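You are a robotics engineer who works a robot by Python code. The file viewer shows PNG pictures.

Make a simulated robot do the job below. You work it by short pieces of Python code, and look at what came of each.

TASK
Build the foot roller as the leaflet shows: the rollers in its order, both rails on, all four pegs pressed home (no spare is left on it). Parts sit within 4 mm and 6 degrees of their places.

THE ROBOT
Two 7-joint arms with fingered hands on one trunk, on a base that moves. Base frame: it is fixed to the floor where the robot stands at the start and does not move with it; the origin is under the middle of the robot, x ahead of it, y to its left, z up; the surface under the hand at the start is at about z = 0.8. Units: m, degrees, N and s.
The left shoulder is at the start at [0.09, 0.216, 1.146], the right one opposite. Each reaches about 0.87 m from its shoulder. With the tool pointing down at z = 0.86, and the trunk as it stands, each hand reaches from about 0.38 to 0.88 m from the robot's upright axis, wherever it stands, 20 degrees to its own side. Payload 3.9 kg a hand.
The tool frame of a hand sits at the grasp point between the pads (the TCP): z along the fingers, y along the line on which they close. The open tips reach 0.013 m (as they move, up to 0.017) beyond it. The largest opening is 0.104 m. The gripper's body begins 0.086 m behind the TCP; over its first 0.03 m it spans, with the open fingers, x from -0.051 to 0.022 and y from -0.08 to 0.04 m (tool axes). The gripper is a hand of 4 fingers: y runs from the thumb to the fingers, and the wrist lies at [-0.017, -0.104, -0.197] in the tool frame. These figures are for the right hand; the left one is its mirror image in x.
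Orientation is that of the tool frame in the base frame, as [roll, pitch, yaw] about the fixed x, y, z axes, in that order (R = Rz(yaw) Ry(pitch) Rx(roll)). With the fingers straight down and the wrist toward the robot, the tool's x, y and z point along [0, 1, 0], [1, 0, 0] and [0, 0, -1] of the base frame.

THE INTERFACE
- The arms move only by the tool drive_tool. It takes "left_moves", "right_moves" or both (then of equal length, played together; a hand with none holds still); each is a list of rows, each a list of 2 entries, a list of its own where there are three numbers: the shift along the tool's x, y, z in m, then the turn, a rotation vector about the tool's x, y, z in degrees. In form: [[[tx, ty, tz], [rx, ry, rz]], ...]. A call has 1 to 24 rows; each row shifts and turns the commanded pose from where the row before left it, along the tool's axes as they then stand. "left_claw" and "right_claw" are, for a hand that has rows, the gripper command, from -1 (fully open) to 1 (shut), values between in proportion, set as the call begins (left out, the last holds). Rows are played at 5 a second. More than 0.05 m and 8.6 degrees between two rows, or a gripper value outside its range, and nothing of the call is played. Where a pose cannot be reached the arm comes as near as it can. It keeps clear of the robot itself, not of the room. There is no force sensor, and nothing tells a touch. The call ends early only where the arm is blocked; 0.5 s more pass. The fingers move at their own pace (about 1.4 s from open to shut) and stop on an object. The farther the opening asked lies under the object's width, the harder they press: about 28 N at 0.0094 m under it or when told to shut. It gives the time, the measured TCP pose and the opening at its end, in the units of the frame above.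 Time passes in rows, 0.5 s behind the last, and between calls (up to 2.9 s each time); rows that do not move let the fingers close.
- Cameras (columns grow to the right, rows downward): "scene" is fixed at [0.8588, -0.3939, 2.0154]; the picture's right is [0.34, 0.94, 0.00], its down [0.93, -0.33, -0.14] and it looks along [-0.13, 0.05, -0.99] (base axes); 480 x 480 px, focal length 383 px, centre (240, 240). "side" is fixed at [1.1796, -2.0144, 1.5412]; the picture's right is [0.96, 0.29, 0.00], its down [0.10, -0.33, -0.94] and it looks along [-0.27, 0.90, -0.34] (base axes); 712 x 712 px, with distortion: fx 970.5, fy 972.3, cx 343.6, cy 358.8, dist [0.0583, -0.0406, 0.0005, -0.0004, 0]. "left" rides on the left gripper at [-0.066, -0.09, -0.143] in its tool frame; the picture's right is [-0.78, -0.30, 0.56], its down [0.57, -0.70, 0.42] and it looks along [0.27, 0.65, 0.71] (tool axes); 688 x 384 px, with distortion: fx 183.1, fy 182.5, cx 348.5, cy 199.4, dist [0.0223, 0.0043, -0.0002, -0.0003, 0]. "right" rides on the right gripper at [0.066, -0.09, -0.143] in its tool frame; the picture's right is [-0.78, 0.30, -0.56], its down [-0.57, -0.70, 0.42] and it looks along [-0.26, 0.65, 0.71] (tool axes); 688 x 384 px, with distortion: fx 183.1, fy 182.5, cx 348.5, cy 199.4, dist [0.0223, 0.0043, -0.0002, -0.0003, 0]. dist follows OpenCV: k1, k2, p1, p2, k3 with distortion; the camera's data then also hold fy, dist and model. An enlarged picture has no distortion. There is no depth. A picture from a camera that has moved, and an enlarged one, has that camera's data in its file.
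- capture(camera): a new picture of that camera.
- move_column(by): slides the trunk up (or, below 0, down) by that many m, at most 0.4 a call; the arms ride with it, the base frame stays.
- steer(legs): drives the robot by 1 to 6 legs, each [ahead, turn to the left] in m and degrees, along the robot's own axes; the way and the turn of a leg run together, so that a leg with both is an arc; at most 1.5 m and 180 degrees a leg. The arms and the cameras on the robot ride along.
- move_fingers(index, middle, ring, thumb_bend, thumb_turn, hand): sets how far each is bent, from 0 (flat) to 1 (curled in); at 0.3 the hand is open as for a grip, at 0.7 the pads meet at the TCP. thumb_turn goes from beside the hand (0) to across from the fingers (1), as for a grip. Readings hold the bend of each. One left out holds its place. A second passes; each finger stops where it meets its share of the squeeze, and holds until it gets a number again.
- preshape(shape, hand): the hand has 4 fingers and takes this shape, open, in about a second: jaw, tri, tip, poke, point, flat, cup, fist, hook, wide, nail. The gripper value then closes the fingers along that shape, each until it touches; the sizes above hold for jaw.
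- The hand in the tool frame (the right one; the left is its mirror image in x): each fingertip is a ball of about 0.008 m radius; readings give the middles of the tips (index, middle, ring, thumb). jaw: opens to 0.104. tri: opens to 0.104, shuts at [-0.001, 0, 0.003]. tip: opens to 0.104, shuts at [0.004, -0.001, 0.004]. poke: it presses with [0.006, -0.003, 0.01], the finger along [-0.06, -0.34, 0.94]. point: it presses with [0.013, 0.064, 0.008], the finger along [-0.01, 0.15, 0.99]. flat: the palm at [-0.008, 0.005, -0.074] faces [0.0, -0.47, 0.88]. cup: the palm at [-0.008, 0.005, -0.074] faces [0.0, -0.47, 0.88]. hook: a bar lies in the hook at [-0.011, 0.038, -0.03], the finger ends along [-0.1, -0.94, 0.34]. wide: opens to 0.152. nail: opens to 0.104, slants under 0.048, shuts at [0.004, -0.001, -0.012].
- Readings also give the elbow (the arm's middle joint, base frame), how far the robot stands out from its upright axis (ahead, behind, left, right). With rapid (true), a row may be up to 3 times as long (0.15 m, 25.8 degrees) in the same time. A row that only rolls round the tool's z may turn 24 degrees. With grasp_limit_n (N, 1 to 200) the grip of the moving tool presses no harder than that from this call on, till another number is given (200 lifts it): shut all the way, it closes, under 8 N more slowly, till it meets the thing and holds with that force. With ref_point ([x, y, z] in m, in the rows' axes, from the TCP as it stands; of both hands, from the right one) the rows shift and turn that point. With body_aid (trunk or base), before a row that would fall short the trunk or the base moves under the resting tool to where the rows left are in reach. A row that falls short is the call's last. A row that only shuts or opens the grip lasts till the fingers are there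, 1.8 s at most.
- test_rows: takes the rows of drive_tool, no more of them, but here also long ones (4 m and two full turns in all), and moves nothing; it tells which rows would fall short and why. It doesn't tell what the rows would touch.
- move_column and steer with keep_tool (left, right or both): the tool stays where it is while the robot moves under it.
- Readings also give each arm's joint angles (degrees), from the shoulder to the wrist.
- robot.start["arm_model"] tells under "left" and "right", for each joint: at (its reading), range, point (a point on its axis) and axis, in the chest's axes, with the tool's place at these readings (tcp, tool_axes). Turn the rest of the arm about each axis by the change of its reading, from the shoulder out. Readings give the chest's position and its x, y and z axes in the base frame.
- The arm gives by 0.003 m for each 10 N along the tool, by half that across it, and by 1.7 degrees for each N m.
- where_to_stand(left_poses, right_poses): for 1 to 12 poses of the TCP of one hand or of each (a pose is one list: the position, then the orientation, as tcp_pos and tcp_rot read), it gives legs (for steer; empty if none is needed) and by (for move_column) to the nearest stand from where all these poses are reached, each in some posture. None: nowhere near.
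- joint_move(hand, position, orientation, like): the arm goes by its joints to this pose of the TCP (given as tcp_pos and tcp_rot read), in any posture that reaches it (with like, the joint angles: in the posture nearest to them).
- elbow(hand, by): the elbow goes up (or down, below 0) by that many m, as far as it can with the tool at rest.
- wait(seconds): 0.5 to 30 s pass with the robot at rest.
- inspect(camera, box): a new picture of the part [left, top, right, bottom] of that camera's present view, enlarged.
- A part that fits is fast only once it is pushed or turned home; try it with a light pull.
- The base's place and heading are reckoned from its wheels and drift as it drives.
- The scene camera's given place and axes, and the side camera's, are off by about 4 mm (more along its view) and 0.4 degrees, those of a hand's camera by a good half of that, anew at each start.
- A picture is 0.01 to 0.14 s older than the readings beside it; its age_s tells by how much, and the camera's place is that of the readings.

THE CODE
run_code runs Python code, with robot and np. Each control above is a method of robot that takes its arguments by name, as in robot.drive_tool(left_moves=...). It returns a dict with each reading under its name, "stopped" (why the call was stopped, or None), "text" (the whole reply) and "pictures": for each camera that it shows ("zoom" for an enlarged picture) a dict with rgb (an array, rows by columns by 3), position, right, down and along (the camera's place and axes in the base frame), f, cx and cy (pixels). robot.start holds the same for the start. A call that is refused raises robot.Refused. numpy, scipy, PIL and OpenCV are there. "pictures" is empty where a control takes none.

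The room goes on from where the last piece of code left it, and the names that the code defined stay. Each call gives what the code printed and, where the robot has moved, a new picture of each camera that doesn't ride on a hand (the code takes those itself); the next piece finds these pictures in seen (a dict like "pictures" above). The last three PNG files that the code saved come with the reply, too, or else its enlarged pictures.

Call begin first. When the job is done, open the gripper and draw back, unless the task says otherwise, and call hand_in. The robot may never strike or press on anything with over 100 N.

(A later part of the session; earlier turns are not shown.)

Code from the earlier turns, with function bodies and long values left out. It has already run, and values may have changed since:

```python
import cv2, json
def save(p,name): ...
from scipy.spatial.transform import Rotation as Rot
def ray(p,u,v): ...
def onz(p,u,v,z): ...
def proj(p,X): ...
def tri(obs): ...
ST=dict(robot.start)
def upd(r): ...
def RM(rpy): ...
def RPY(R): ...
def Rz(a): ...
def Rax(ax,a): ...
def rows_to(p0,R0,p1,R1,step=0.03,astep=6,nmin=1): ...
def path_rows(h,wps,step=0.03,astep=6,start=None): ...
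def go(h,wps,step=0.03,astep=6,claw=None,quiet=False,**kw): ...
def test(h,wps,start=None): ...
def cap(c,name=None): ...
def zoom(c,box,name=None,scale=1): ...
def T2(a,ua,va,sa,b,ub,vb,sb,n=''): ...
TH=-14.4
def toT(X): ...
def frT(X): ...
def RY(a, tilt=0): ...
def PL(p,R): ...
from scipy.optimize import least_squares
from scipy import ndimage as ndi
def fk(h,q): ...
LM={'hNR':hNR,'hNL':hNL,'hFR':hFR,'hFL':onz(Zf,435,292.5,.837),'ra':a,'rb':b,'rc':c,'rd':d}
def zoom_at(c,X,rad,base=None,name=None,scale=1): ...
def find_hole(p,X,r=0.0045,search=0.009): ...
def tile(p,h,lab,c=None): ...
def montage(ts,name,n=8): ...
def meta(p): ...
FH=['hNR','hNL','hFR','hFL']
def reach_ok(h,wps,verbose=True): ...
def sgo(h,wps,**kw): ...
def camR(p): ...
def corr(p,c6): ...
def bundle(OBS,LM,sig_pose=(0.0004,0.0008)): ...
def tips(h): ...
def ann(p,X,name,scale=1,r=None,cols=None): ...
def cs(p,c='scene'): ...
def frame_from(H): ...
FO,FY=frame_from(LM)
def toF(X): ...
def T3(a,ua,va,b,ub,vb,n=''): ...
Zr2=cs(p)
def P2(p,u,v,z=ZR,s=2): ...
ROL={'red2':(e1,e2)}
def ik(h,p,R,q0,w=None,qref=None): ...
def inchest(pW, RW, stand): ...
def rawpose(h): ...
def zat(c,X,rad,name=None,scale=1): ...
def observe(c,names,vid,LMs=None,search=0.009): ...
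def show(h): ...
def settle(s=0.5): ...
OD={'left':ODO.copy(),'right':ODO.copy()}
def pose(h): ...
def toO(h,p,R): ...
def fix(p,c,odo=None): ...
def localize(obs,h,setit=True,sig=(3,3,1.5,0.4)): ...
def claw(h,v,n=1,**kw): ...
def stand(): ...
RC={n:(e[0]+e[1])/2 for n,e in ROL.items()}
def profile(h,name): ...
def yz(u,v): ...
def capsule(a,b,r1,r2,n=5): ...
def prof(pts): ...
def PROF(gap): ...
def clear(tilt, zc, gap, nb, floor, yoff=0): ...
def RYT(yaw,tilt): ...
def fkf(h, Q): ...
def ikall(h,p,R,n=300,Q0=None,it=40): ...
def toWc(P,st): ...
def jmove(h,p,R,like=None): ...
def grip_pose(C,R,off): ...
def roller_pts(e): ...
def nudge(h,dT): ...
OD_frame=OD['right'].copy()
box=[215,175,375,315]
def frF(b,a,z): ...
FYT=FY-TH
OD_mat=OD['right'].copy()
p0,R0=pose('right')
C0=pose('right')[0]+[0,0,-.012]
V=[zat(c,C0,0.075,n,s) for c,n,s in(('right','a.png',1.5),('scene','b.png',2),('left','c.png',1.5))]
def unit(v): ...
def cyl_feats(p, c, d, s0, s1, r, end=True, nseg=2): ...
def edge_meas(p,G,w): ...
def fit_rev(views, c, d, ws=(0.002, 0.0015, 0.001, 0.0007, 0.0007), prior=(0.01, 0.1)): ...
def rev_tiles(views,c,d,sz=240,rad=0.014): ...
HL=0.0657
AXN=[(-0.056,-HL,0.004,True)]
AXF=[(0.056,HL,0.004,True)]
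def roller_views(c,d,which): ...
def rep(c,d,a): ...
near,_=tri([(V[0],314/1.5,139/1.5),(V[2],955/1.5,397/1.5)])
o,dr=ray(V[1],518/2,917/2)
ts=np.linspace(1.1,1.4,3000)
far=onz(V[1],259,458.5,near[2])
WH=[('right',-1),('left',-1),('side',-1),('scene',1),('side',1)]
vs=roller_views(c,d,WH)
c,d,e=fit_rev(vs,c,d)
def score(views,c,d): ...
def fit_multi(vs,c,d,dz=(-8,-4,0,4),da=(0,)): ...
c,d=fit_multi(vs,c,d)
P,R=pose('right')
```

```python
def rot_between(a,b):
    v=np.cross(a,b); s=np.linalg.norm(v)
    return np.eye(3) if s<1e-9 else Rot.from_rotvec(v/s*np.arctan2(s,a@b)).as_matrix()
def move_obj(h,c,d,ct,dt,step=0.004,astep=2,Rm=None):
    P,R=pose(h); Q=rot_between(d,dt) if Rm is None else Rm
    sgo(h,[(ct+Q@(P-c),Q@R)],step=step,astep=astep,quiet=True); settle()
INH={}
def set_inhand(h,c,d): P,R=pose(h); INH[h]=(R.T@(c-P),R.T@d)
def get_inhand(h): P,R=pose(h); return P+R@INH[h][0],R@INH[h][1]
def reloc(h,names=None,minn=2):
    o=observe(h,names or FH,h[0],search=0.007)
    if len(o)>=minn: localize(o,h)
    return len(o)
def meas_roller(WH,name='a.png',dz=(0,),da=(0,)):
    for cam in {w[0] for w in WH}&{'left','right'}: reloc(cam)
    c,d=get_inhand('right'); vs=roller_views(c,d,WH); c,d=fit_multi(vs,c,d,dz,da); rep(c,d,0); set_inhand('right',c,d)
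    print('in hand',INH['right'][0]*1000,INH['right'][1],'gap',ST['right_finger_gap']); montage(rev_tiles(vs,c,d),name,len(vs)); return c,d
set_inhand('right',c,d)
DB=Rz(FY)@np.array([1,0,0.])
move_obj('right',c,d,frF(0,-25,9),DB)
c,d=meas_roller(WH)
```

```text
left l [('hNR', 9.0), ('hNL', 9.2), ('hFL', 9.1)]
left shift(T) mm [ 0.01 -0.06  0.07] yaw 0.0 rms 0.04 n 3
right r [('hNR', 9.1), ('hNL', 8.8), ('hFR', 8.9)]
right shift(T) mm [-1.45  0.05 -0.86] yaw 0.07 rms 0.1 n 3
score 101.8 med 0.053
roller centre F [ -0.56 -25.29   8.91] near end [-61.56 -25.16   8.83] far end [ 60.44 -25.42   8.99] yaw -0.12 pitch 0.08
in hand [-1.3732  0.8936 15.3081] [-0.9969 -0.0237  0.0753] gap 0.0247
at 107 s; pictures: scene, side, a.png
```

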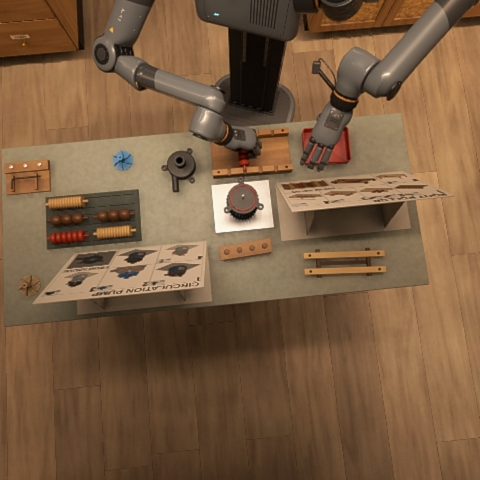

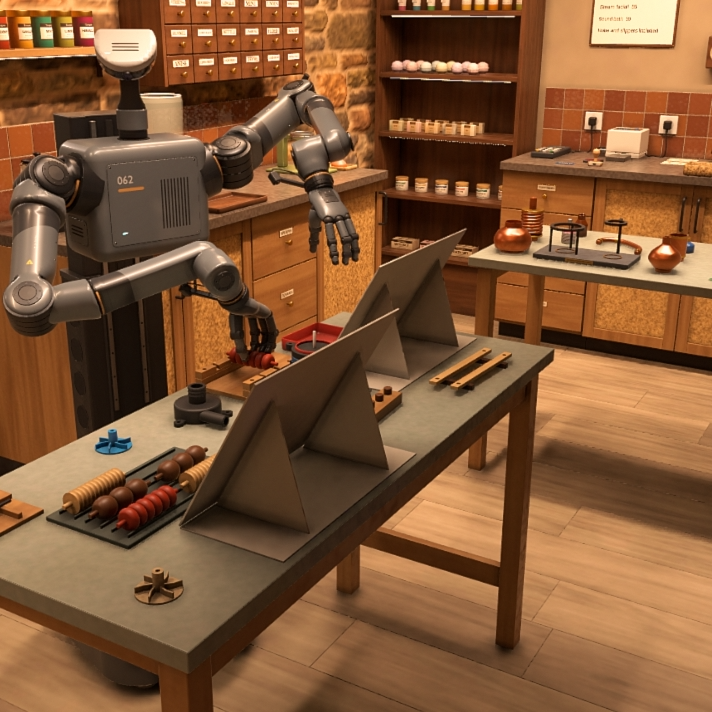

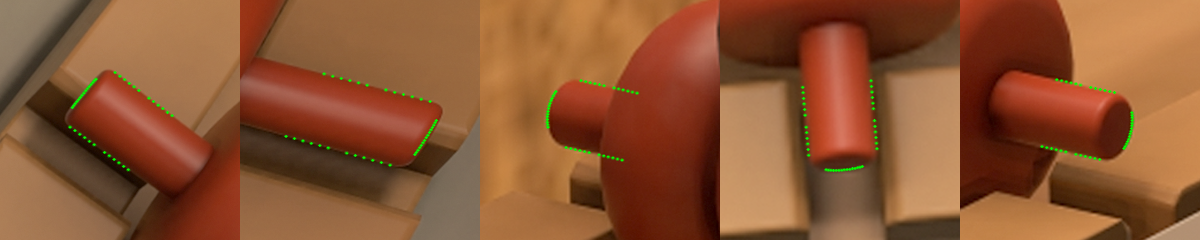

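```python
move_obj('right',c,d,frF(0,-25,5),DB); c,d=get_inhand('right'); 
P,R=pose('right'); sgo('right',[(P+[0,0,-.0105],None)],step=0.002,quiet=True); settle()
c,d=meas_roller([('right',-1),('left',-1),('scene',1),('side',1)],'a.png')
zat('side',frF(0,-25,0),0.085,'b.png',1.3);
```

```text
left l [('hNR', 9.0), ('hNL', 9.2), ('hFL', 9.1)]
left shift(T) mm [1.33 0.83 0.8 ] yaw 0.04 rms 0.03 n 3
right r [('hNR', 9.0), ('hNL', 8.8), ('hFR', 8.8)]
right shift(T) mm [ 0.13 -0.38  0.47] yaw 0.0 rms 0.09 n 3
score 76.0 med 0.106
roller centre F [  0.55 -24.01  -3.83] near end [-60.44 -23.45  -3.88] far end [ 61.55 -24.57  -3.79] yaw -0.53 pitch 0.04
in hand [-1.3595  1.5419 15.6257] [-0.9966 -0.031   0.0758] gap 0.0254
at 110 s; pictures: scene, side, a.png, b.png
```

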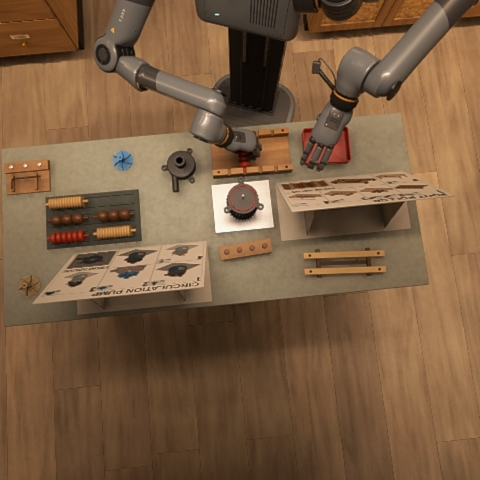

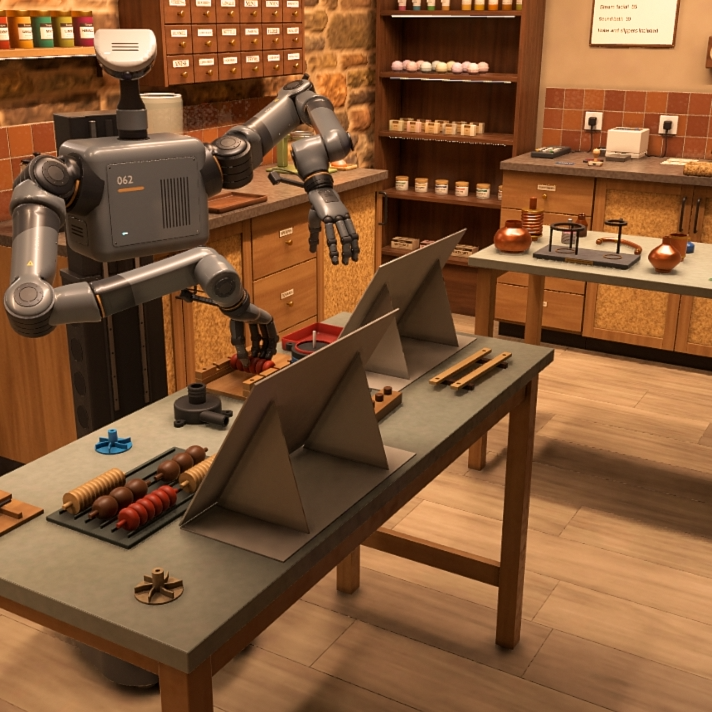

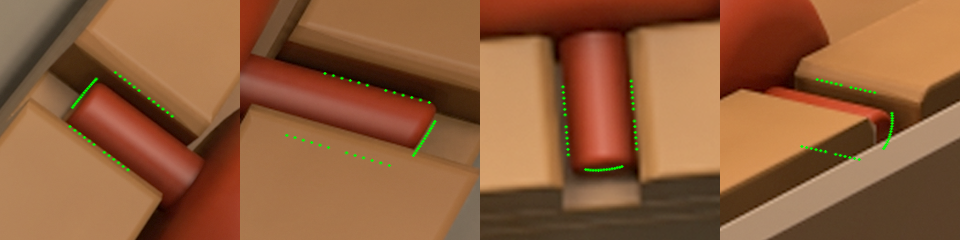

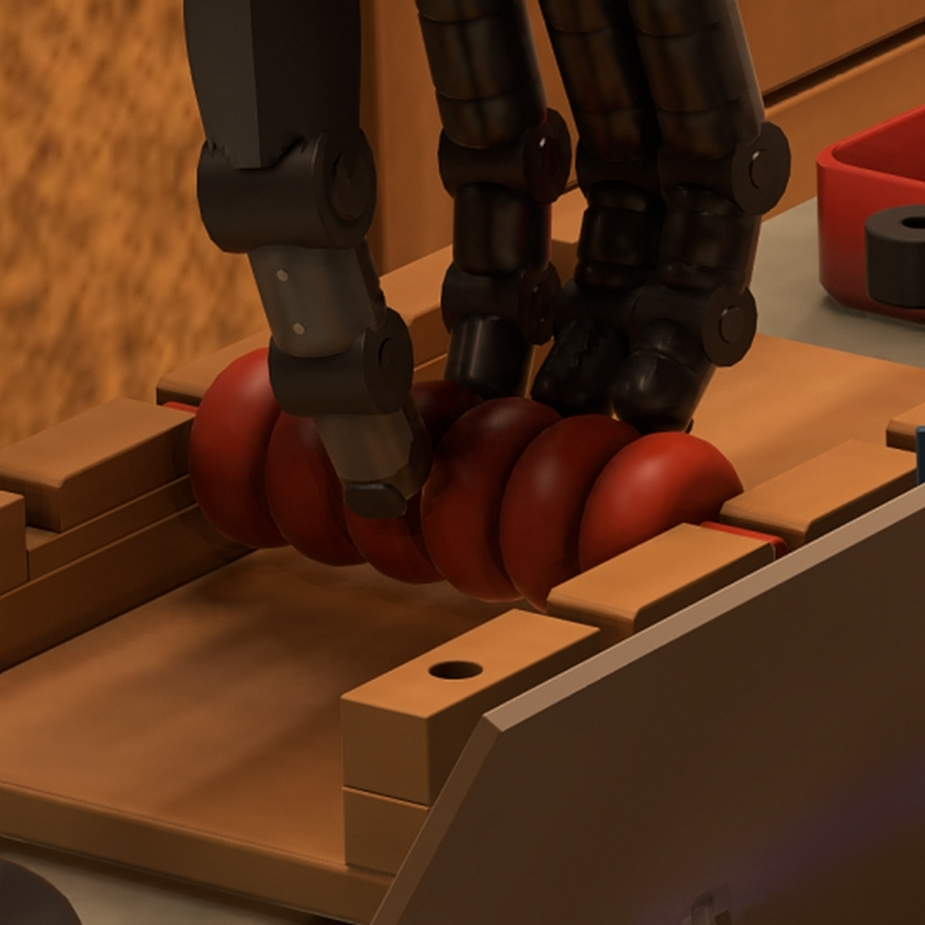

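```python
claw('right',0.1); settle()
P,R=pose('right'); sgo('right',[(P+[0,0,.03],None,0.008),(P+[0,0,.11],None,0.03)])
sgo('right',[(frT([.50,-.28,.97]),RYT(70,0))])
def frame_check(name='a.png'):
    o=observe('scene',FH,'sc'); H={x['lm']:onz(cs(x['p']),*x['uv'],FO[2]) for x in o}
    for n in H: print(n,((toF(H[n])-toF(LM[n]))*1000).round(2))
    zoom('scene',[205,112,295,202],name,2); return H
OD_frame=OD['right'].copy()
frame_check();
```

```text
right claw 0.1 gap 0.0472 tips [[10.2, 30.6, 4.4], [-10.6, 30.6, 4.5], [-31.9, 31.3, 0.9], [0.2, -33.3, 2.8]] [0.52, 0.52, 0.52, 0.53, 1.0] 
right t 113.8 T [ 0.4819 -0.1039  0.9631] rpy [ 179.8    4.4 -178.8] gap 0.0478 q [43.7, 33.9, -47.3, 126.3, 77.2, -79.7, -28.5] elT [ 0.26 -0.45  1.04] 
  err [-0.0005 -0.0003  0.0023] [0.  0.  0.3]
right t 115.6 T [ 0.5009 -0.2789  0.9682] rpy [-179.7   -0.3  160. ] gap 0.0475 q [31.8, 52.7, -28.0, 124.9, 87.4, -79.9, -29.6] elT [ 0.17 -0.52  1.07] 
  err [ 0.0011  0.0009 -0.0018] [-0.0779  0.417  -0.0342]
scene sc [('hNR', 9.0), ('hNL', 9.0), ('hFR', 9.0), ('hFL', 9.1)]
hNR [-0.02  0.01  0.01]
hNL [-0.06 -0.    0.  ]
hFR [ 0.05 -0.    0.  ]
hFL [ 0.03 -0.03 -0.02]
at 116 s; pictures: scene, side, a.png
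```

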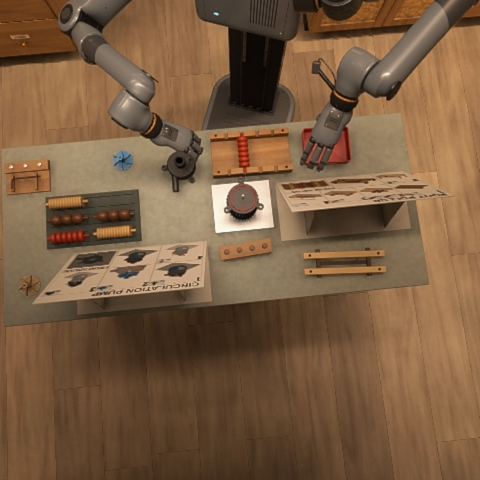

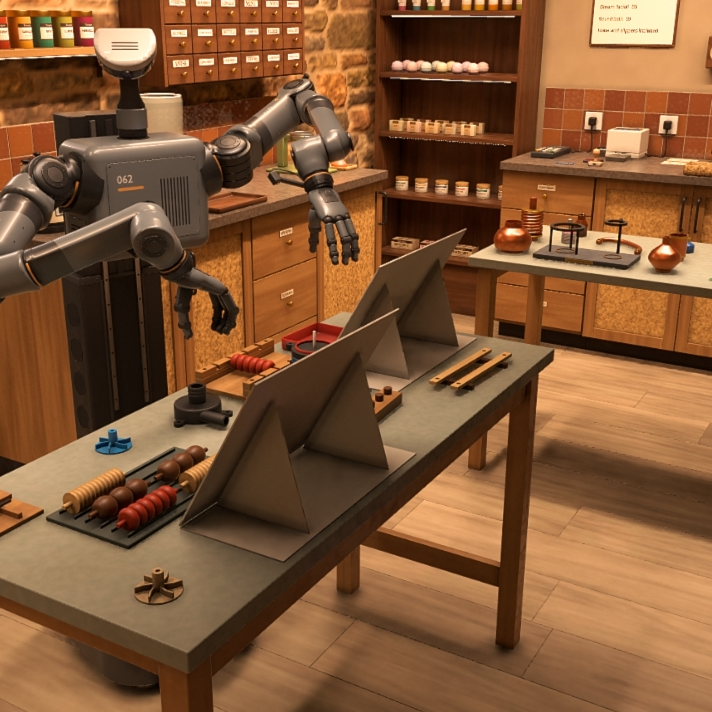

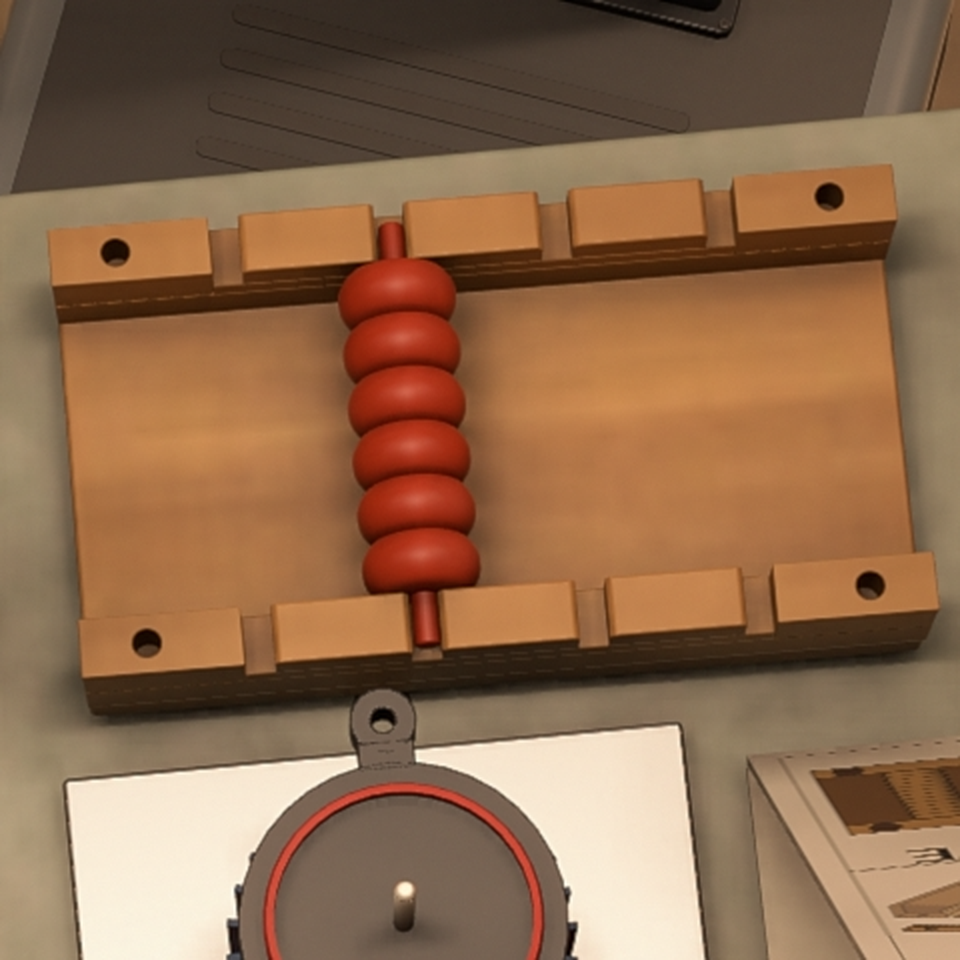

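```python
RID=[toT(P2(Zr2,u,v,0.811))[0] for u,v in[(838,285),(850,461),(856,587),(866,766),(876,892)]]; print(np.round(RID,4))
def clear2(u0,tilt,zc,gap,nbs,yoff=0):
    P=PROF(gap); y=P[:,0]+yoff; z=-(P[:,1]-zc); c,s=np.cos(np.radians(tilt)),np.sin(np.radians(tilt)); Y=c*y-s*z; Z=s*y+c*z
    o=[(np.hypot(Y-(n-u0)*1000,Z)-P[:,2]-18.3).min() for n in nbs]
    o.append(min((np.hypot(Y-(r-u0)*1000,Z+14.5)-P[:,2]-1.4).min() for r in RID+[RID[-1]+.031])); o.append((Z-P[:,2]+18.4).min()); return np.round(o,1)
for zc in(7,8.5,10):
    for t in(15,18,21): print(zc,t,clear2(.6482,t,zc,42,[.7023]))
OD['right']=OD_mat.copy()
sgo('right',[(frT([.60,-.50,.96]),RYT(10,10))])
upd(robot.preshape(shape='tri',hand='right')); claw('right',0.18)
Rg=RYT(0,18); pg=grip_pose(RC['brown2'],Rg,[-0.0007,0,.009])
sgo('right',[(pg+[0,0,.05],Rg),(pg+[0,0,.025],Rg,0.01)]); settle(); show('right')
def pick_views(n):
    p=zat('right',RC[n]+frT([0,.04,0]),0.045); ann(p,[ROL[m][1] for m in ROL],'a.png',1.2,0.004)
    p=zat('side',RC[n]+[0,0,.02],0.07); ann(p,tips('right'),'b.png',1.0,0.008)
pick_views('brown2')
```

```text
[0.5793 0.6108 0.6333 0.6649 0.6872]
7 15 [0.4 2.  3. ]
7 18 [2.1 0.9 1.4]
7 21 [ 3.   0.8 -0.1]
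8.5 15 [1.6 2.9 4.4]
8.5 18 [3.  1.7 2.8]
8.5 21 [4.1 0.8 1.3]
10 15 [2.8 3.9 5.9]
10 18 [4.  2.6 4.3]
10 21 [5.2 1.4 2.7]
right t 118.3 T [ 0.5981 -0.5013  0.961 ] rpy [169.9  -0.3 100. ] gap 0.0475 q [21.0, 55.8, -15.8, 108.3, 61.3, -58.4, 1.4] elT [ 0.12 -0.52  1.06] 
  err [-0.0021 -0.0008  0.001 ] [ 0.2915 -0.1226  0.032 ]
right claw 0.18 gap 0.0389 tips [[9.1, 27.2, 4.0], [-10.5, 28.3, 3.2], [-29.7, -7.0, -54.7], [0.1, -27.1, 3.6]] [0.55, 0.55, 0.95, 0.55, 1.0] 
right t 122.8 T [ 0.6469 -0.5301  0.8598] rpy [161.9   0.3  89.9] gap 0.042 q [19.0, 42.9, -21.7, 92.1, 42.7, -39.1, 4.6] elT [ 0.14 -0.48  1.01] 
  err [ 0.0011 -0.0018  0.0019] [-0.3155 -0.0221 -0.0675]
right t 123.4 T [ 0.6469 -0.53    0.8599] rpy [161.9   0.3  89.9] gap 0.042 q [19.0, 42.9, -21.7, 92.2, 42.6, -39.1, 4.6] elT [ 0.14 -0.48  1.01]
at 123 s; pictures: scene, side, a.png, b.png
```

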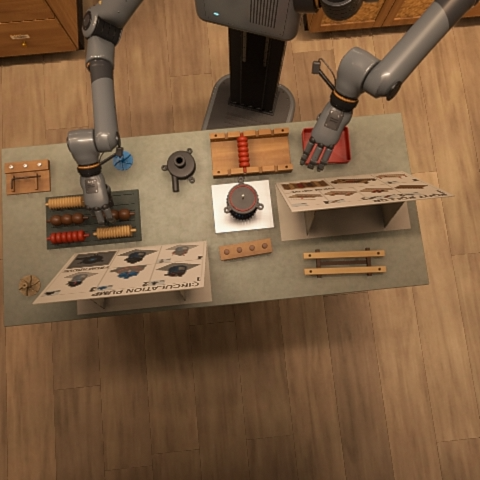

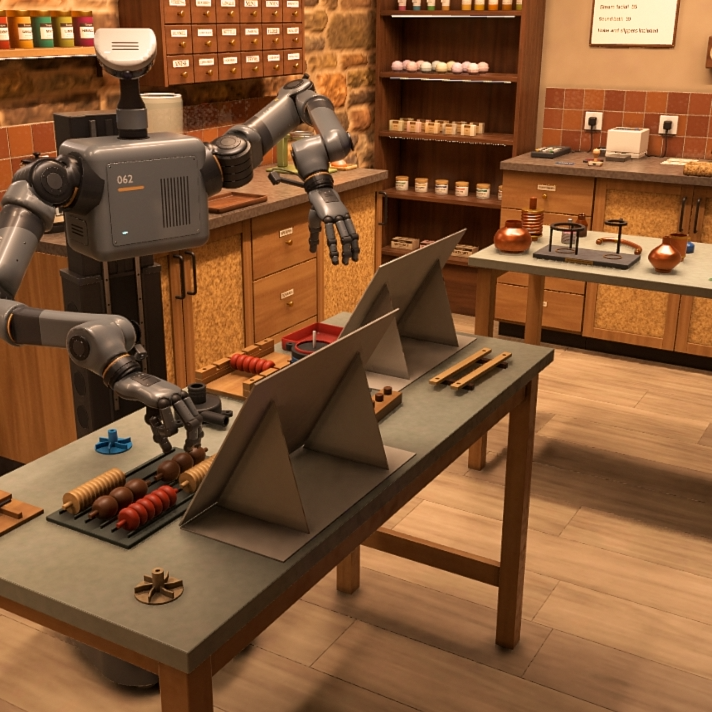

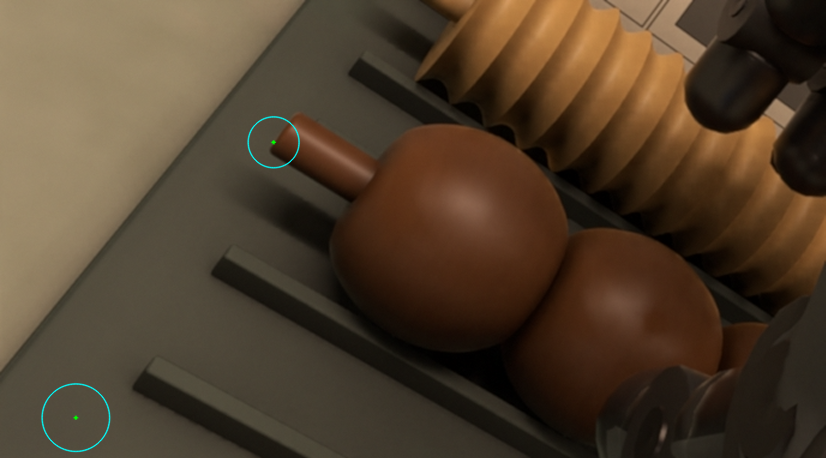

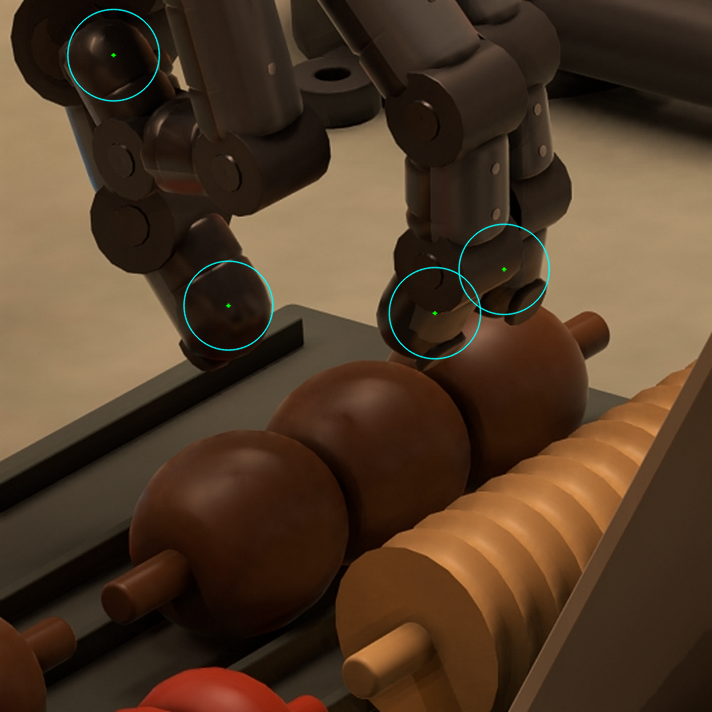

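```python
nudge('right',[-1.2,0.6,-1.1])
sgo('right',[(pg+[0,0,.012],Rg,0.005),(pg,Rg,0.003)]); settle(); show('right')
zat('side',RC['brown2']+[0,0,.02],0.07,'c.png',1.0)
claw('right',1,grasp_limit_n=14); settle()
pick_views('brown2')
```

```text
right t 125.2 T [ 0.646  -0.5274  0.831 ] rpy [161.9  -0.2  90. ] gap 0.042 q [18.7, 41.3, -23.0, 88.8, 42.9, -36.0, 2.9] elT [ 0.14 -0.47  1.  ] 
  err [ 0.0009  0.001  -0.0019] [ 0.1689 -0.1465  0.0321]
right t 125.7 T [ 0.6461 -0.5273  0.831 ] rpy [161.9  -0.2  90. ] gap 0.042 q [18.7, 41.3, -23.0, 88.9, 42.9, -36.0, 2.9] elT [ 0.14 -0.47  1.  ] 
right claw 1 gap 0.03 tips [[9.5, 22.6, 3.5], [-11.0, 22.9, 4.4], [-30.1, -6.7, -58.5], [-0.3, -23.4, 1.9]] [0.58, 0.58, 0.98, 0.58, 1.0]
at 128 s; pictures: scene, side, c.png, a.png, b.png
```

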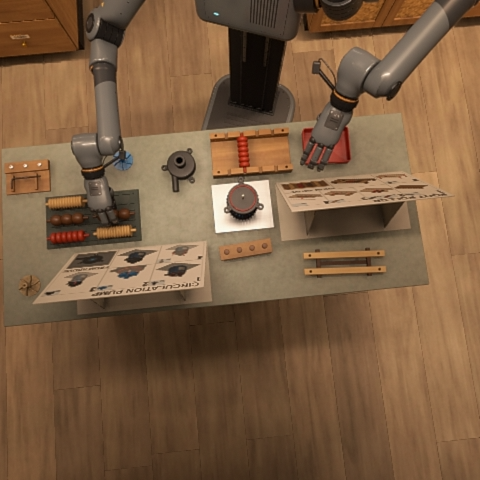

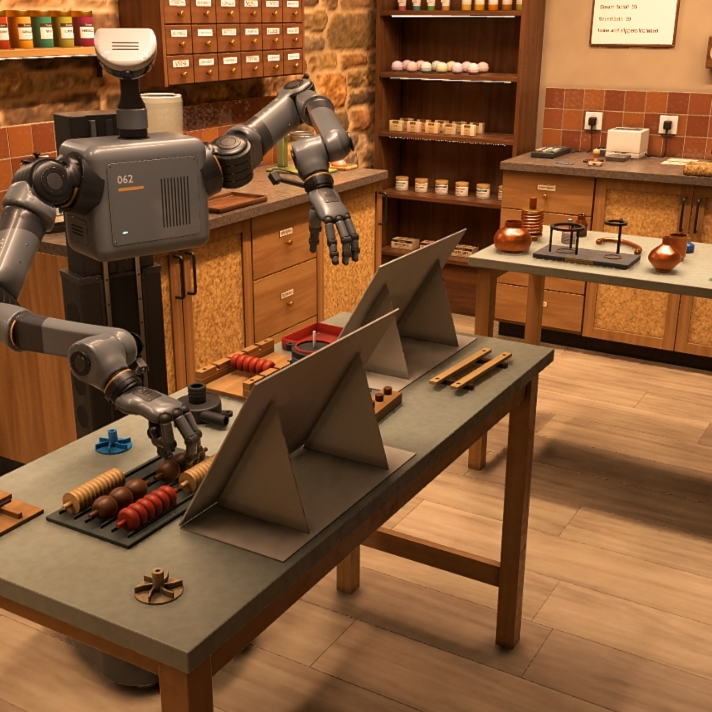

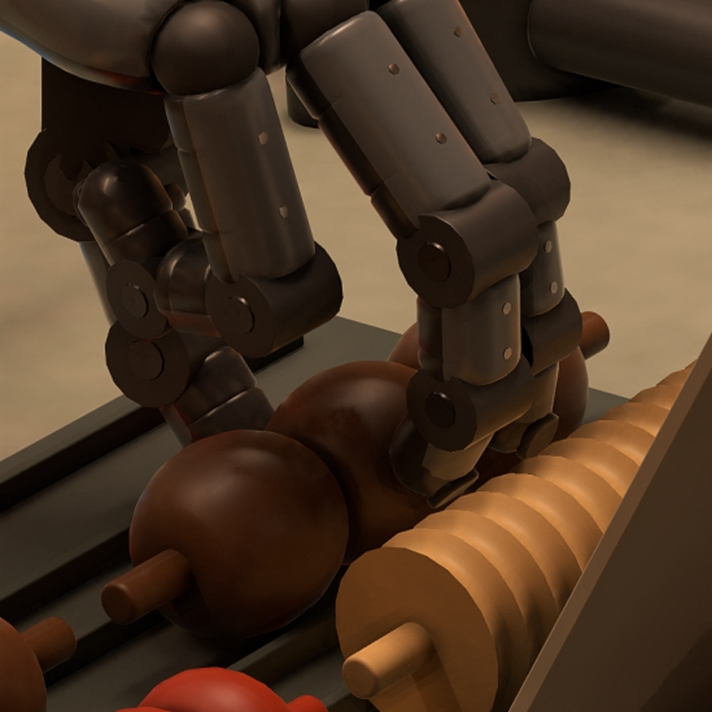

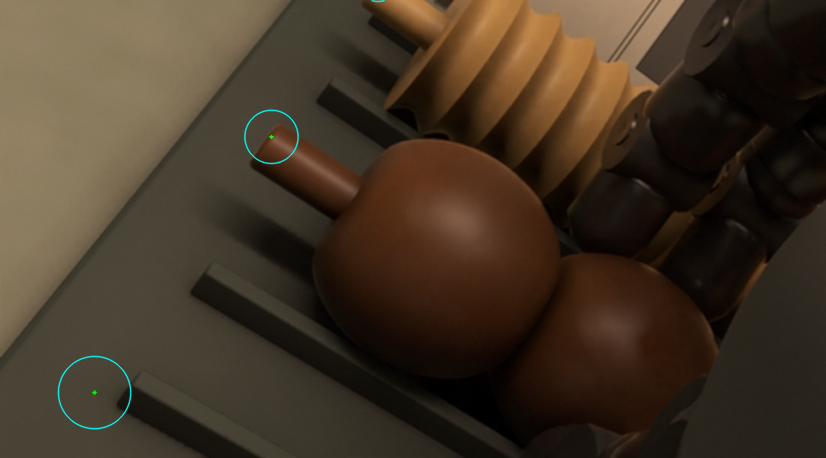

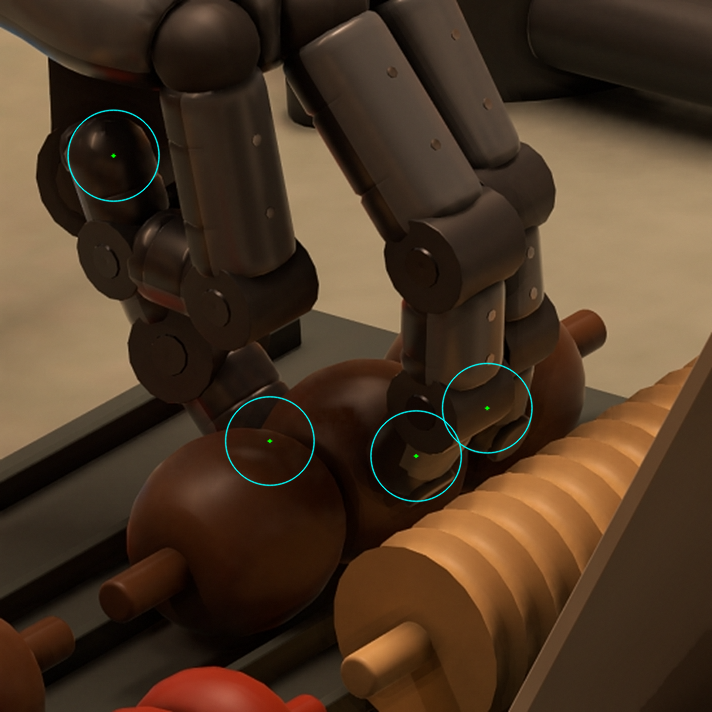

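```python
set_inhand('right',RC['brown2'],-frT([0,1,0]))
p0,R0=pose('right')
sgo('right',[(p0+[0,0,.02],None)],step=0.004); settle(); show('right')
w=[(frT([.55,.22,1.03]),RY(-25)),(frT([.53,.23,.97]),RY(-40))]
if reach_ok('left',w): sgo('left',w)
show('right'); zoom('right',box,'a.png',1.2); zat('side',RC['brown2']+[0,0,.03],0.07,'b.png',1.0); cap('left','c.png');
```

```text
right t 129.1 T [ 0.6447 -0.5282  0.8514] rpy [161.9  -0.1  89.9] gap 0.0286 q [18.8, 42.5, -21.9, 91.6, 43.0, -38.4, 4.3] elT [ 0.14 -0.48  1.  ] 
  err [-0.0014  0.0009 -0.0003] [-0.1937  0.0496 -0.2   ]
right t 129.6 T [ 0.6448 -0.528   0.8515] rpy [161.9  -0.2  89.9] gap 0.0286 q [18.8, 42.5, -21.9, 91.6, 43.0, -38.4, 4.3] elT [ 0.14 -0.48  1.  ] 
left hand would fall short: row 1, 2 (row 1: joint 2, 7 at its end (1 is at the shoulder); short by 0.071 m and 1.0 degrees; another posture of the arm reaches the last pose; with body_aid the robot looks for a place from which the rows are in reach)
left fingertips at the last pose, as now bent (base frame): [[0.594, 0.039, 0.966], [0.613, 0.052, 0.965], [0.633, 0.066, 0.969], [0.534, 0.143, 0.969]]
right t 129.6 T [ 0.6448 -0.528   0.8515] rpy [161.9  -0.2  89.9] gap 0.0286 q [18.8, 42.5, -21.9, 91.6, 43.0, -38.4, 4.3] elT [ 0.14 -0.48  1.  ]
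at 130 s; pictures: scene, side, a.png, b.png, c.png
```

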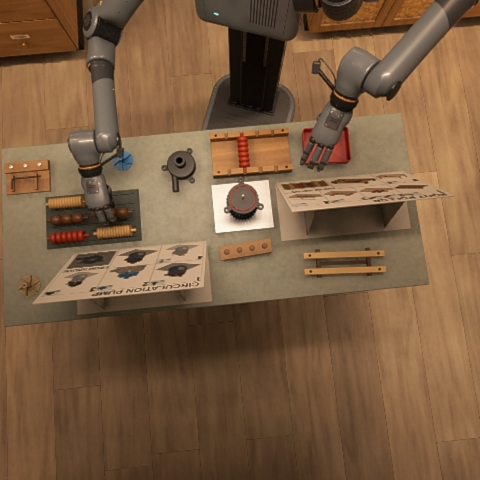

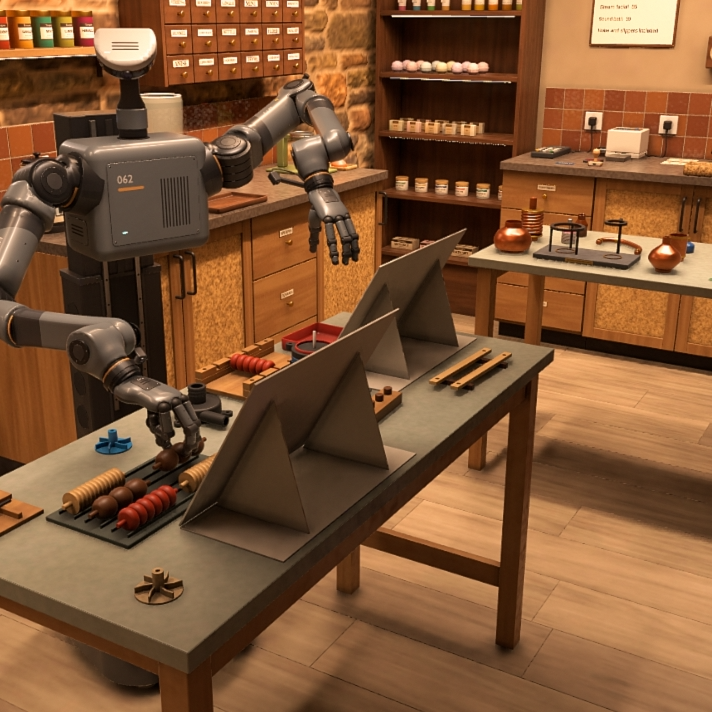

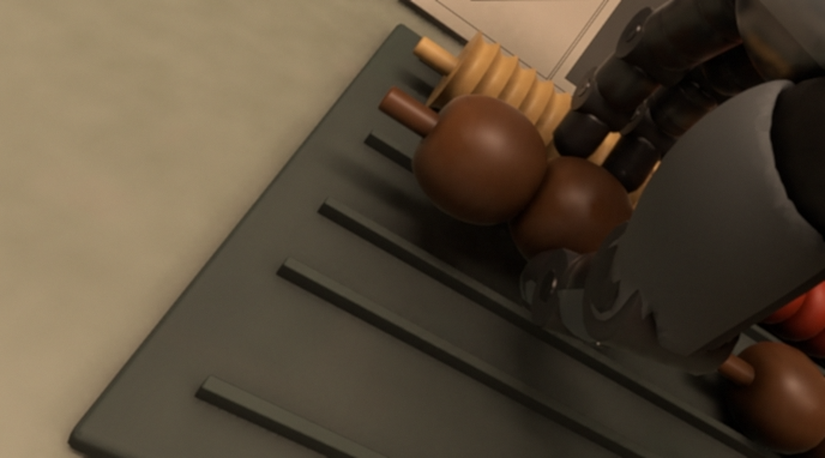

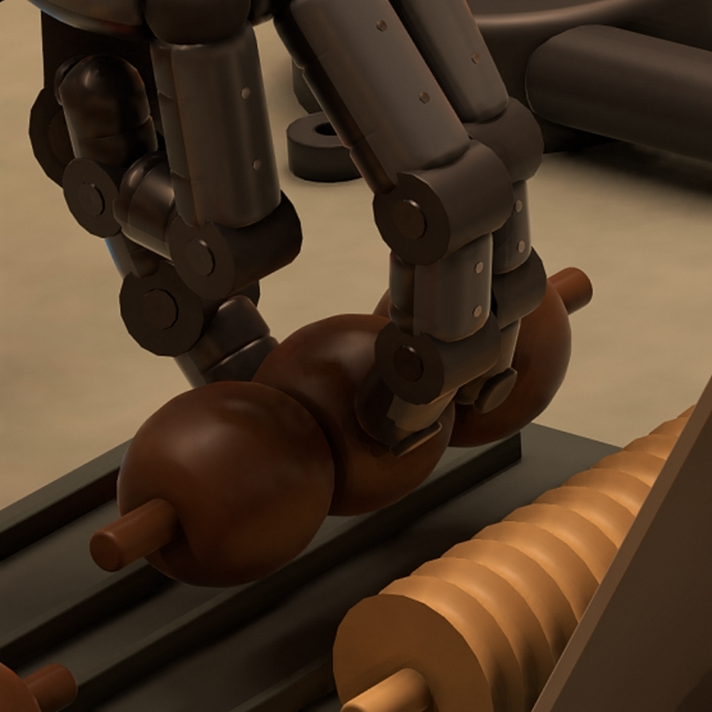

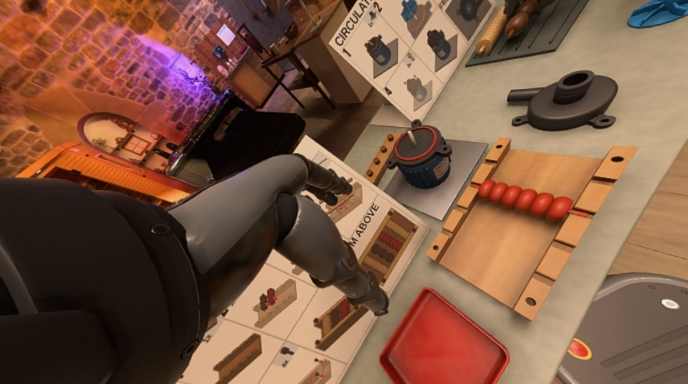

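```python
def cam_at(h,P,R):
    b=fix(cap(h),h) if h not in CAMT else None
    if b is not None:
        P0,R0=pose(h); CAMT[h]={k:(R0.T@(b[k]-P0) if k=='position' else R0.T@b[k]) if k in('position','right','down','along') else b[k] for k in b if k!='rgb'}
    t=CAMT[h]; return {k:(P+R@t[k] if k=='position' else R@t[k]) if k in('position','right','down','along') else t[k] for k in t}
CAMT={}
for p,y,t in [([.56,.17,1.0],-20,0),([.56,.17,1.0],-10,0),([.56,.2,.98],0,0),([.58,.2,1.02],-15,0),([.55,.18,.97],-20,-20),([.55,.22,.97],-10,-20),([.55,.22,1.0],-20,20),([.58,.25,1.05],0,0)]:
    P,R=frT(p),RYT(y,t); cm=cam_at('left',P,R)
    print(p,y,t,reach_ok('left',[(P,R)],False),toT(cm['position']).round(2),proj(cm,[LM[n] for n in FH]).round(0).tolist())
```

```text
[0.56, 0.17, 1.0] -20 0 True [0.45 0.14 1.14] [[820.0, 63.0], [604.0, 254.0], [582.0, 77.0], [474.0, 197.0]]
[0.56, 0.17, 1.0] -10 0 True [0.46 0.12 1.14] [[1113.0, 81.0], [624.0, 293.0], [662.0, 79.0], [490.0, 207.0]]
[0.56, 0.2, 0.98] 0 0 True [0.47 0.14 1.12] [[4330.0, -106.0], [713.0, 329.0], [913.0, 26.0], [532.0, 202.0]]
[0.58, 0.2, 1.02] -15 0 True [0.48 0.16 1.16] [[1071.0, 49.0], [671.0, 272.0], [661.0, 71.0], [513.0, 200.0]]
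[0.55, 0.18, 0.97] -20 -20 True [0.49 0.13 1.13] [[752.0, 4.0], [548.0, 201.0], [567.0, 4.0], [448.0, 153.0]]
[0.55, 0.22, 0.97] -10 -20 True [0.5  0.16 1.13] [[1016.0, -34.0], [596.0, 206.0], [692.0, -32.0], [489.0, 141.0]]
[0.55, 0.22, 1.0] -20 20 False [0.4  0.21 1.1 ] [[1146.0, -21.0], [754.0, 250.0], [646.0, 81.0], [524.0, 198.0]]
[0.58, 0.25, 1.05] 0 0 False [0.49 0.19 1.19] [[3431.0, 94.0], [785.0, 335.0], [966.0, 63.0], [583.0, 214.0]]
at 130 s; pictures: scene, side
```

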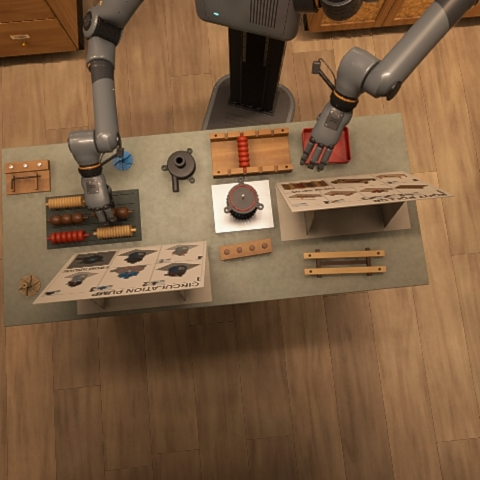

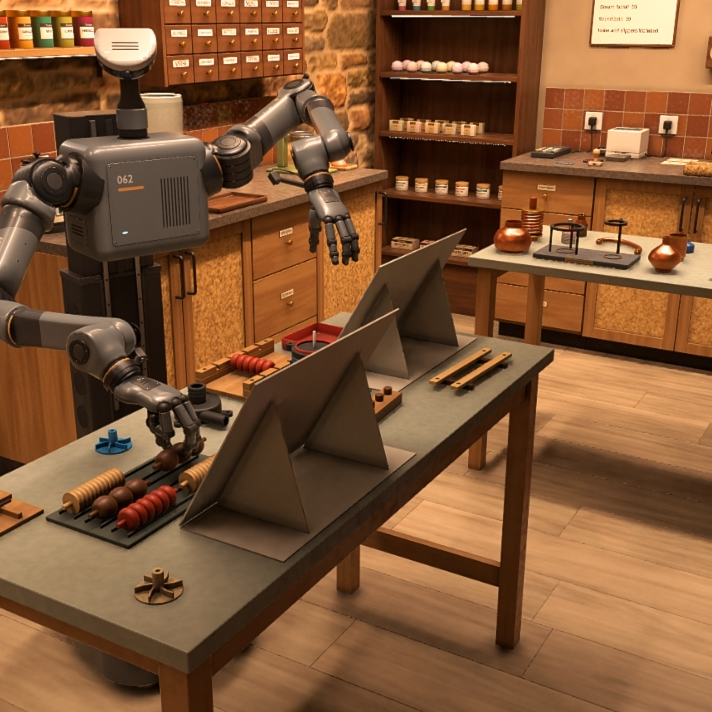

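```python
sgo('left',[(frT([.55,.19,.98]),RYT(-22,-20))]); settle(); reloc('left')
OD_mat=OD['right'].copy()
def carry(a,tilt):
    p0,R0=pose('right'); Rf=RYT(90+FYT,tilt); pf=frF(0,a,60)-Rf@INH['right'][0]
    OD_mat[:]=OD['right']
    sgo('right',[(p0+[0,0,.05],None,0.012),(frT([.56,-.48,.95]),RYT(10,5),0.02),(frT([.49,-.25,.95]),RYT(80,tilt/2),0.02),(pf,Rf,0.02)],astep=5,quiet=True)
    OD['right']=OD_frame.copy(); settle(); reloc('right'); show('right')
    sgo('right',[(frF(0,a,28)-Rf@INH['right'][0],Rf,0.01)],quiet=True); settle()
carry(25,-20)
c,d=meas_roller(WH,dz=(-6,-3,0,3),da=(-3,0,3))
```

```text
left t 131.1 T [0.548  0.19   0.9797] rpy [-159.9    0.3   67.8] gap 0.1037 q [62.6, 130.2, -82.2, 128.9, -77.6, 49.0, -170.4] elT [0.27 0.4  1.34] 
  err [-0.0019  0.0005 -0.0003] [-0.1816  0.2589 -0.242 ]
left l [('hNL', 9.0), ('hFR', 8.9), ('hFL', 9.0)]
left shift(T) mm [-1.65 -0.03 -0.88] yaw 0.1 rms 0.04 n 3
right r [('hNR', 9.0), ('hNL', 9.0), ('hFR', 8.9)]
right shift(T) mm [-0.28  1.05  0.28] yaw 0.04 rms 0.02 n 3
right t 140.4 T [ 0.4812 -0.0507  0.9098] rpy [-160.     0.2  179.5] gap 0.0284 q [55.4, 18.8, -64.5, 113.5, 65.1, -88.9, -14.0] elT [ 0.33 -0.38  1.06] 
left l [('hNL', 9.1), ('hFL', 9.1)]
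left shift(T) mm [-0.05  0.08  0.17] yaw 0.01 rms 0.0 n 2
right r [('hNR', 9.0), ('hNL', 9.0)]
right shift(T) mm [ 0.87  0.24 -0.41] yaw 0.0 rms 0.0 n 2
score 89.0 med 0.087
roller centre F [ 1.43 24.77 24.36] near end [-59.56  23.92  24.56] far end [62.43 25.62 24.16] yaw 0.8 pitch -0.19
in hand [-1.6738  1.4111 10.5901] [-0.9999  0.0139 -0.009 ] gap 0.0278
at 142 s; pictures: scene, side, a.png
```

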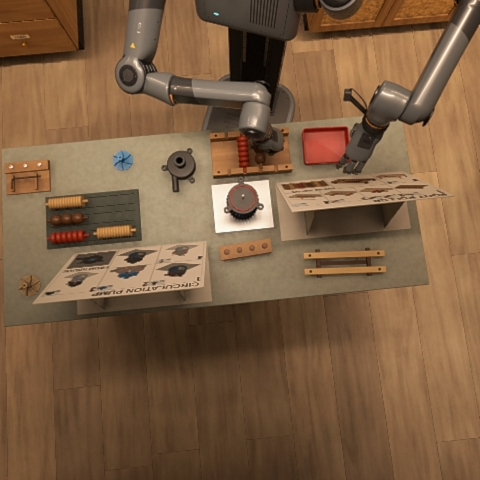

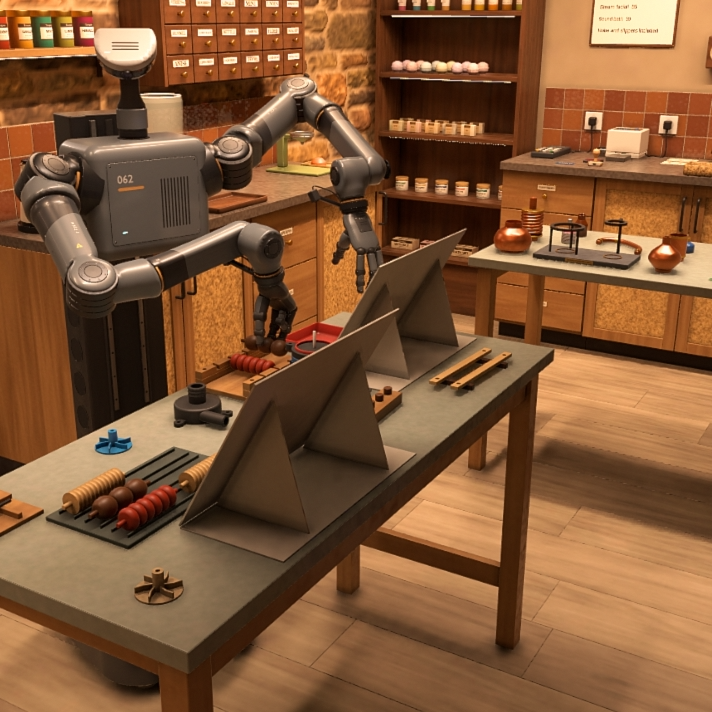

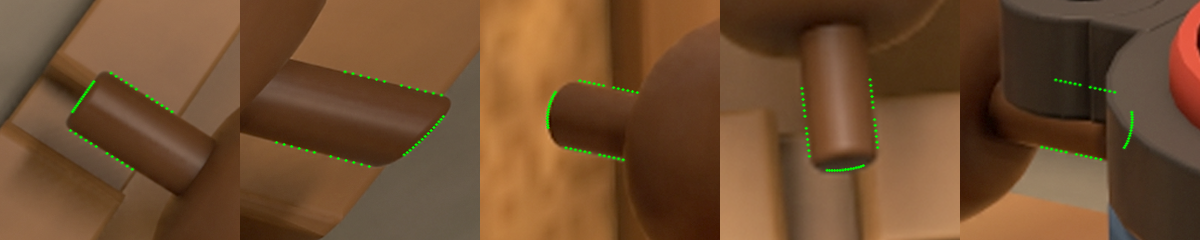

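```python
move_obj('right',c,d,frF(0,25,7.5),DB)
c,d=meas_roller([('right',-1),('left',-1),('side',-1),('scene',1),('left',1),('side',1)])
zat('side',frF(0,10,10),0.075,'b.png',1.0);
```

```text
left l [('hNL', 9.1), ('hFL', 9.1)]
left shift(T) mm [ 0.02 -0.07 -0.05] yaw 0.02 rms 0.0 n 2
right r [('hNR', 8.9), ('hNL', 8.9)]
right shift(T) mm [-1.03 -0.23  0.42] yaw -0.0 rms 0.0 n 2
score 121.1 med 0.082
roller centre F [-0.72 24.53  7.31] near end [-61.72  25.27   7.24] far end [60.28 23.79  7.38] yaw -0.7 pitch 0.07
in hand [-1.612   1.1792 10.7736] [-1.     -0.0049  0.0005] gap 0.0278
at 144 s; pictures: scene, side, a.png, b.png
```

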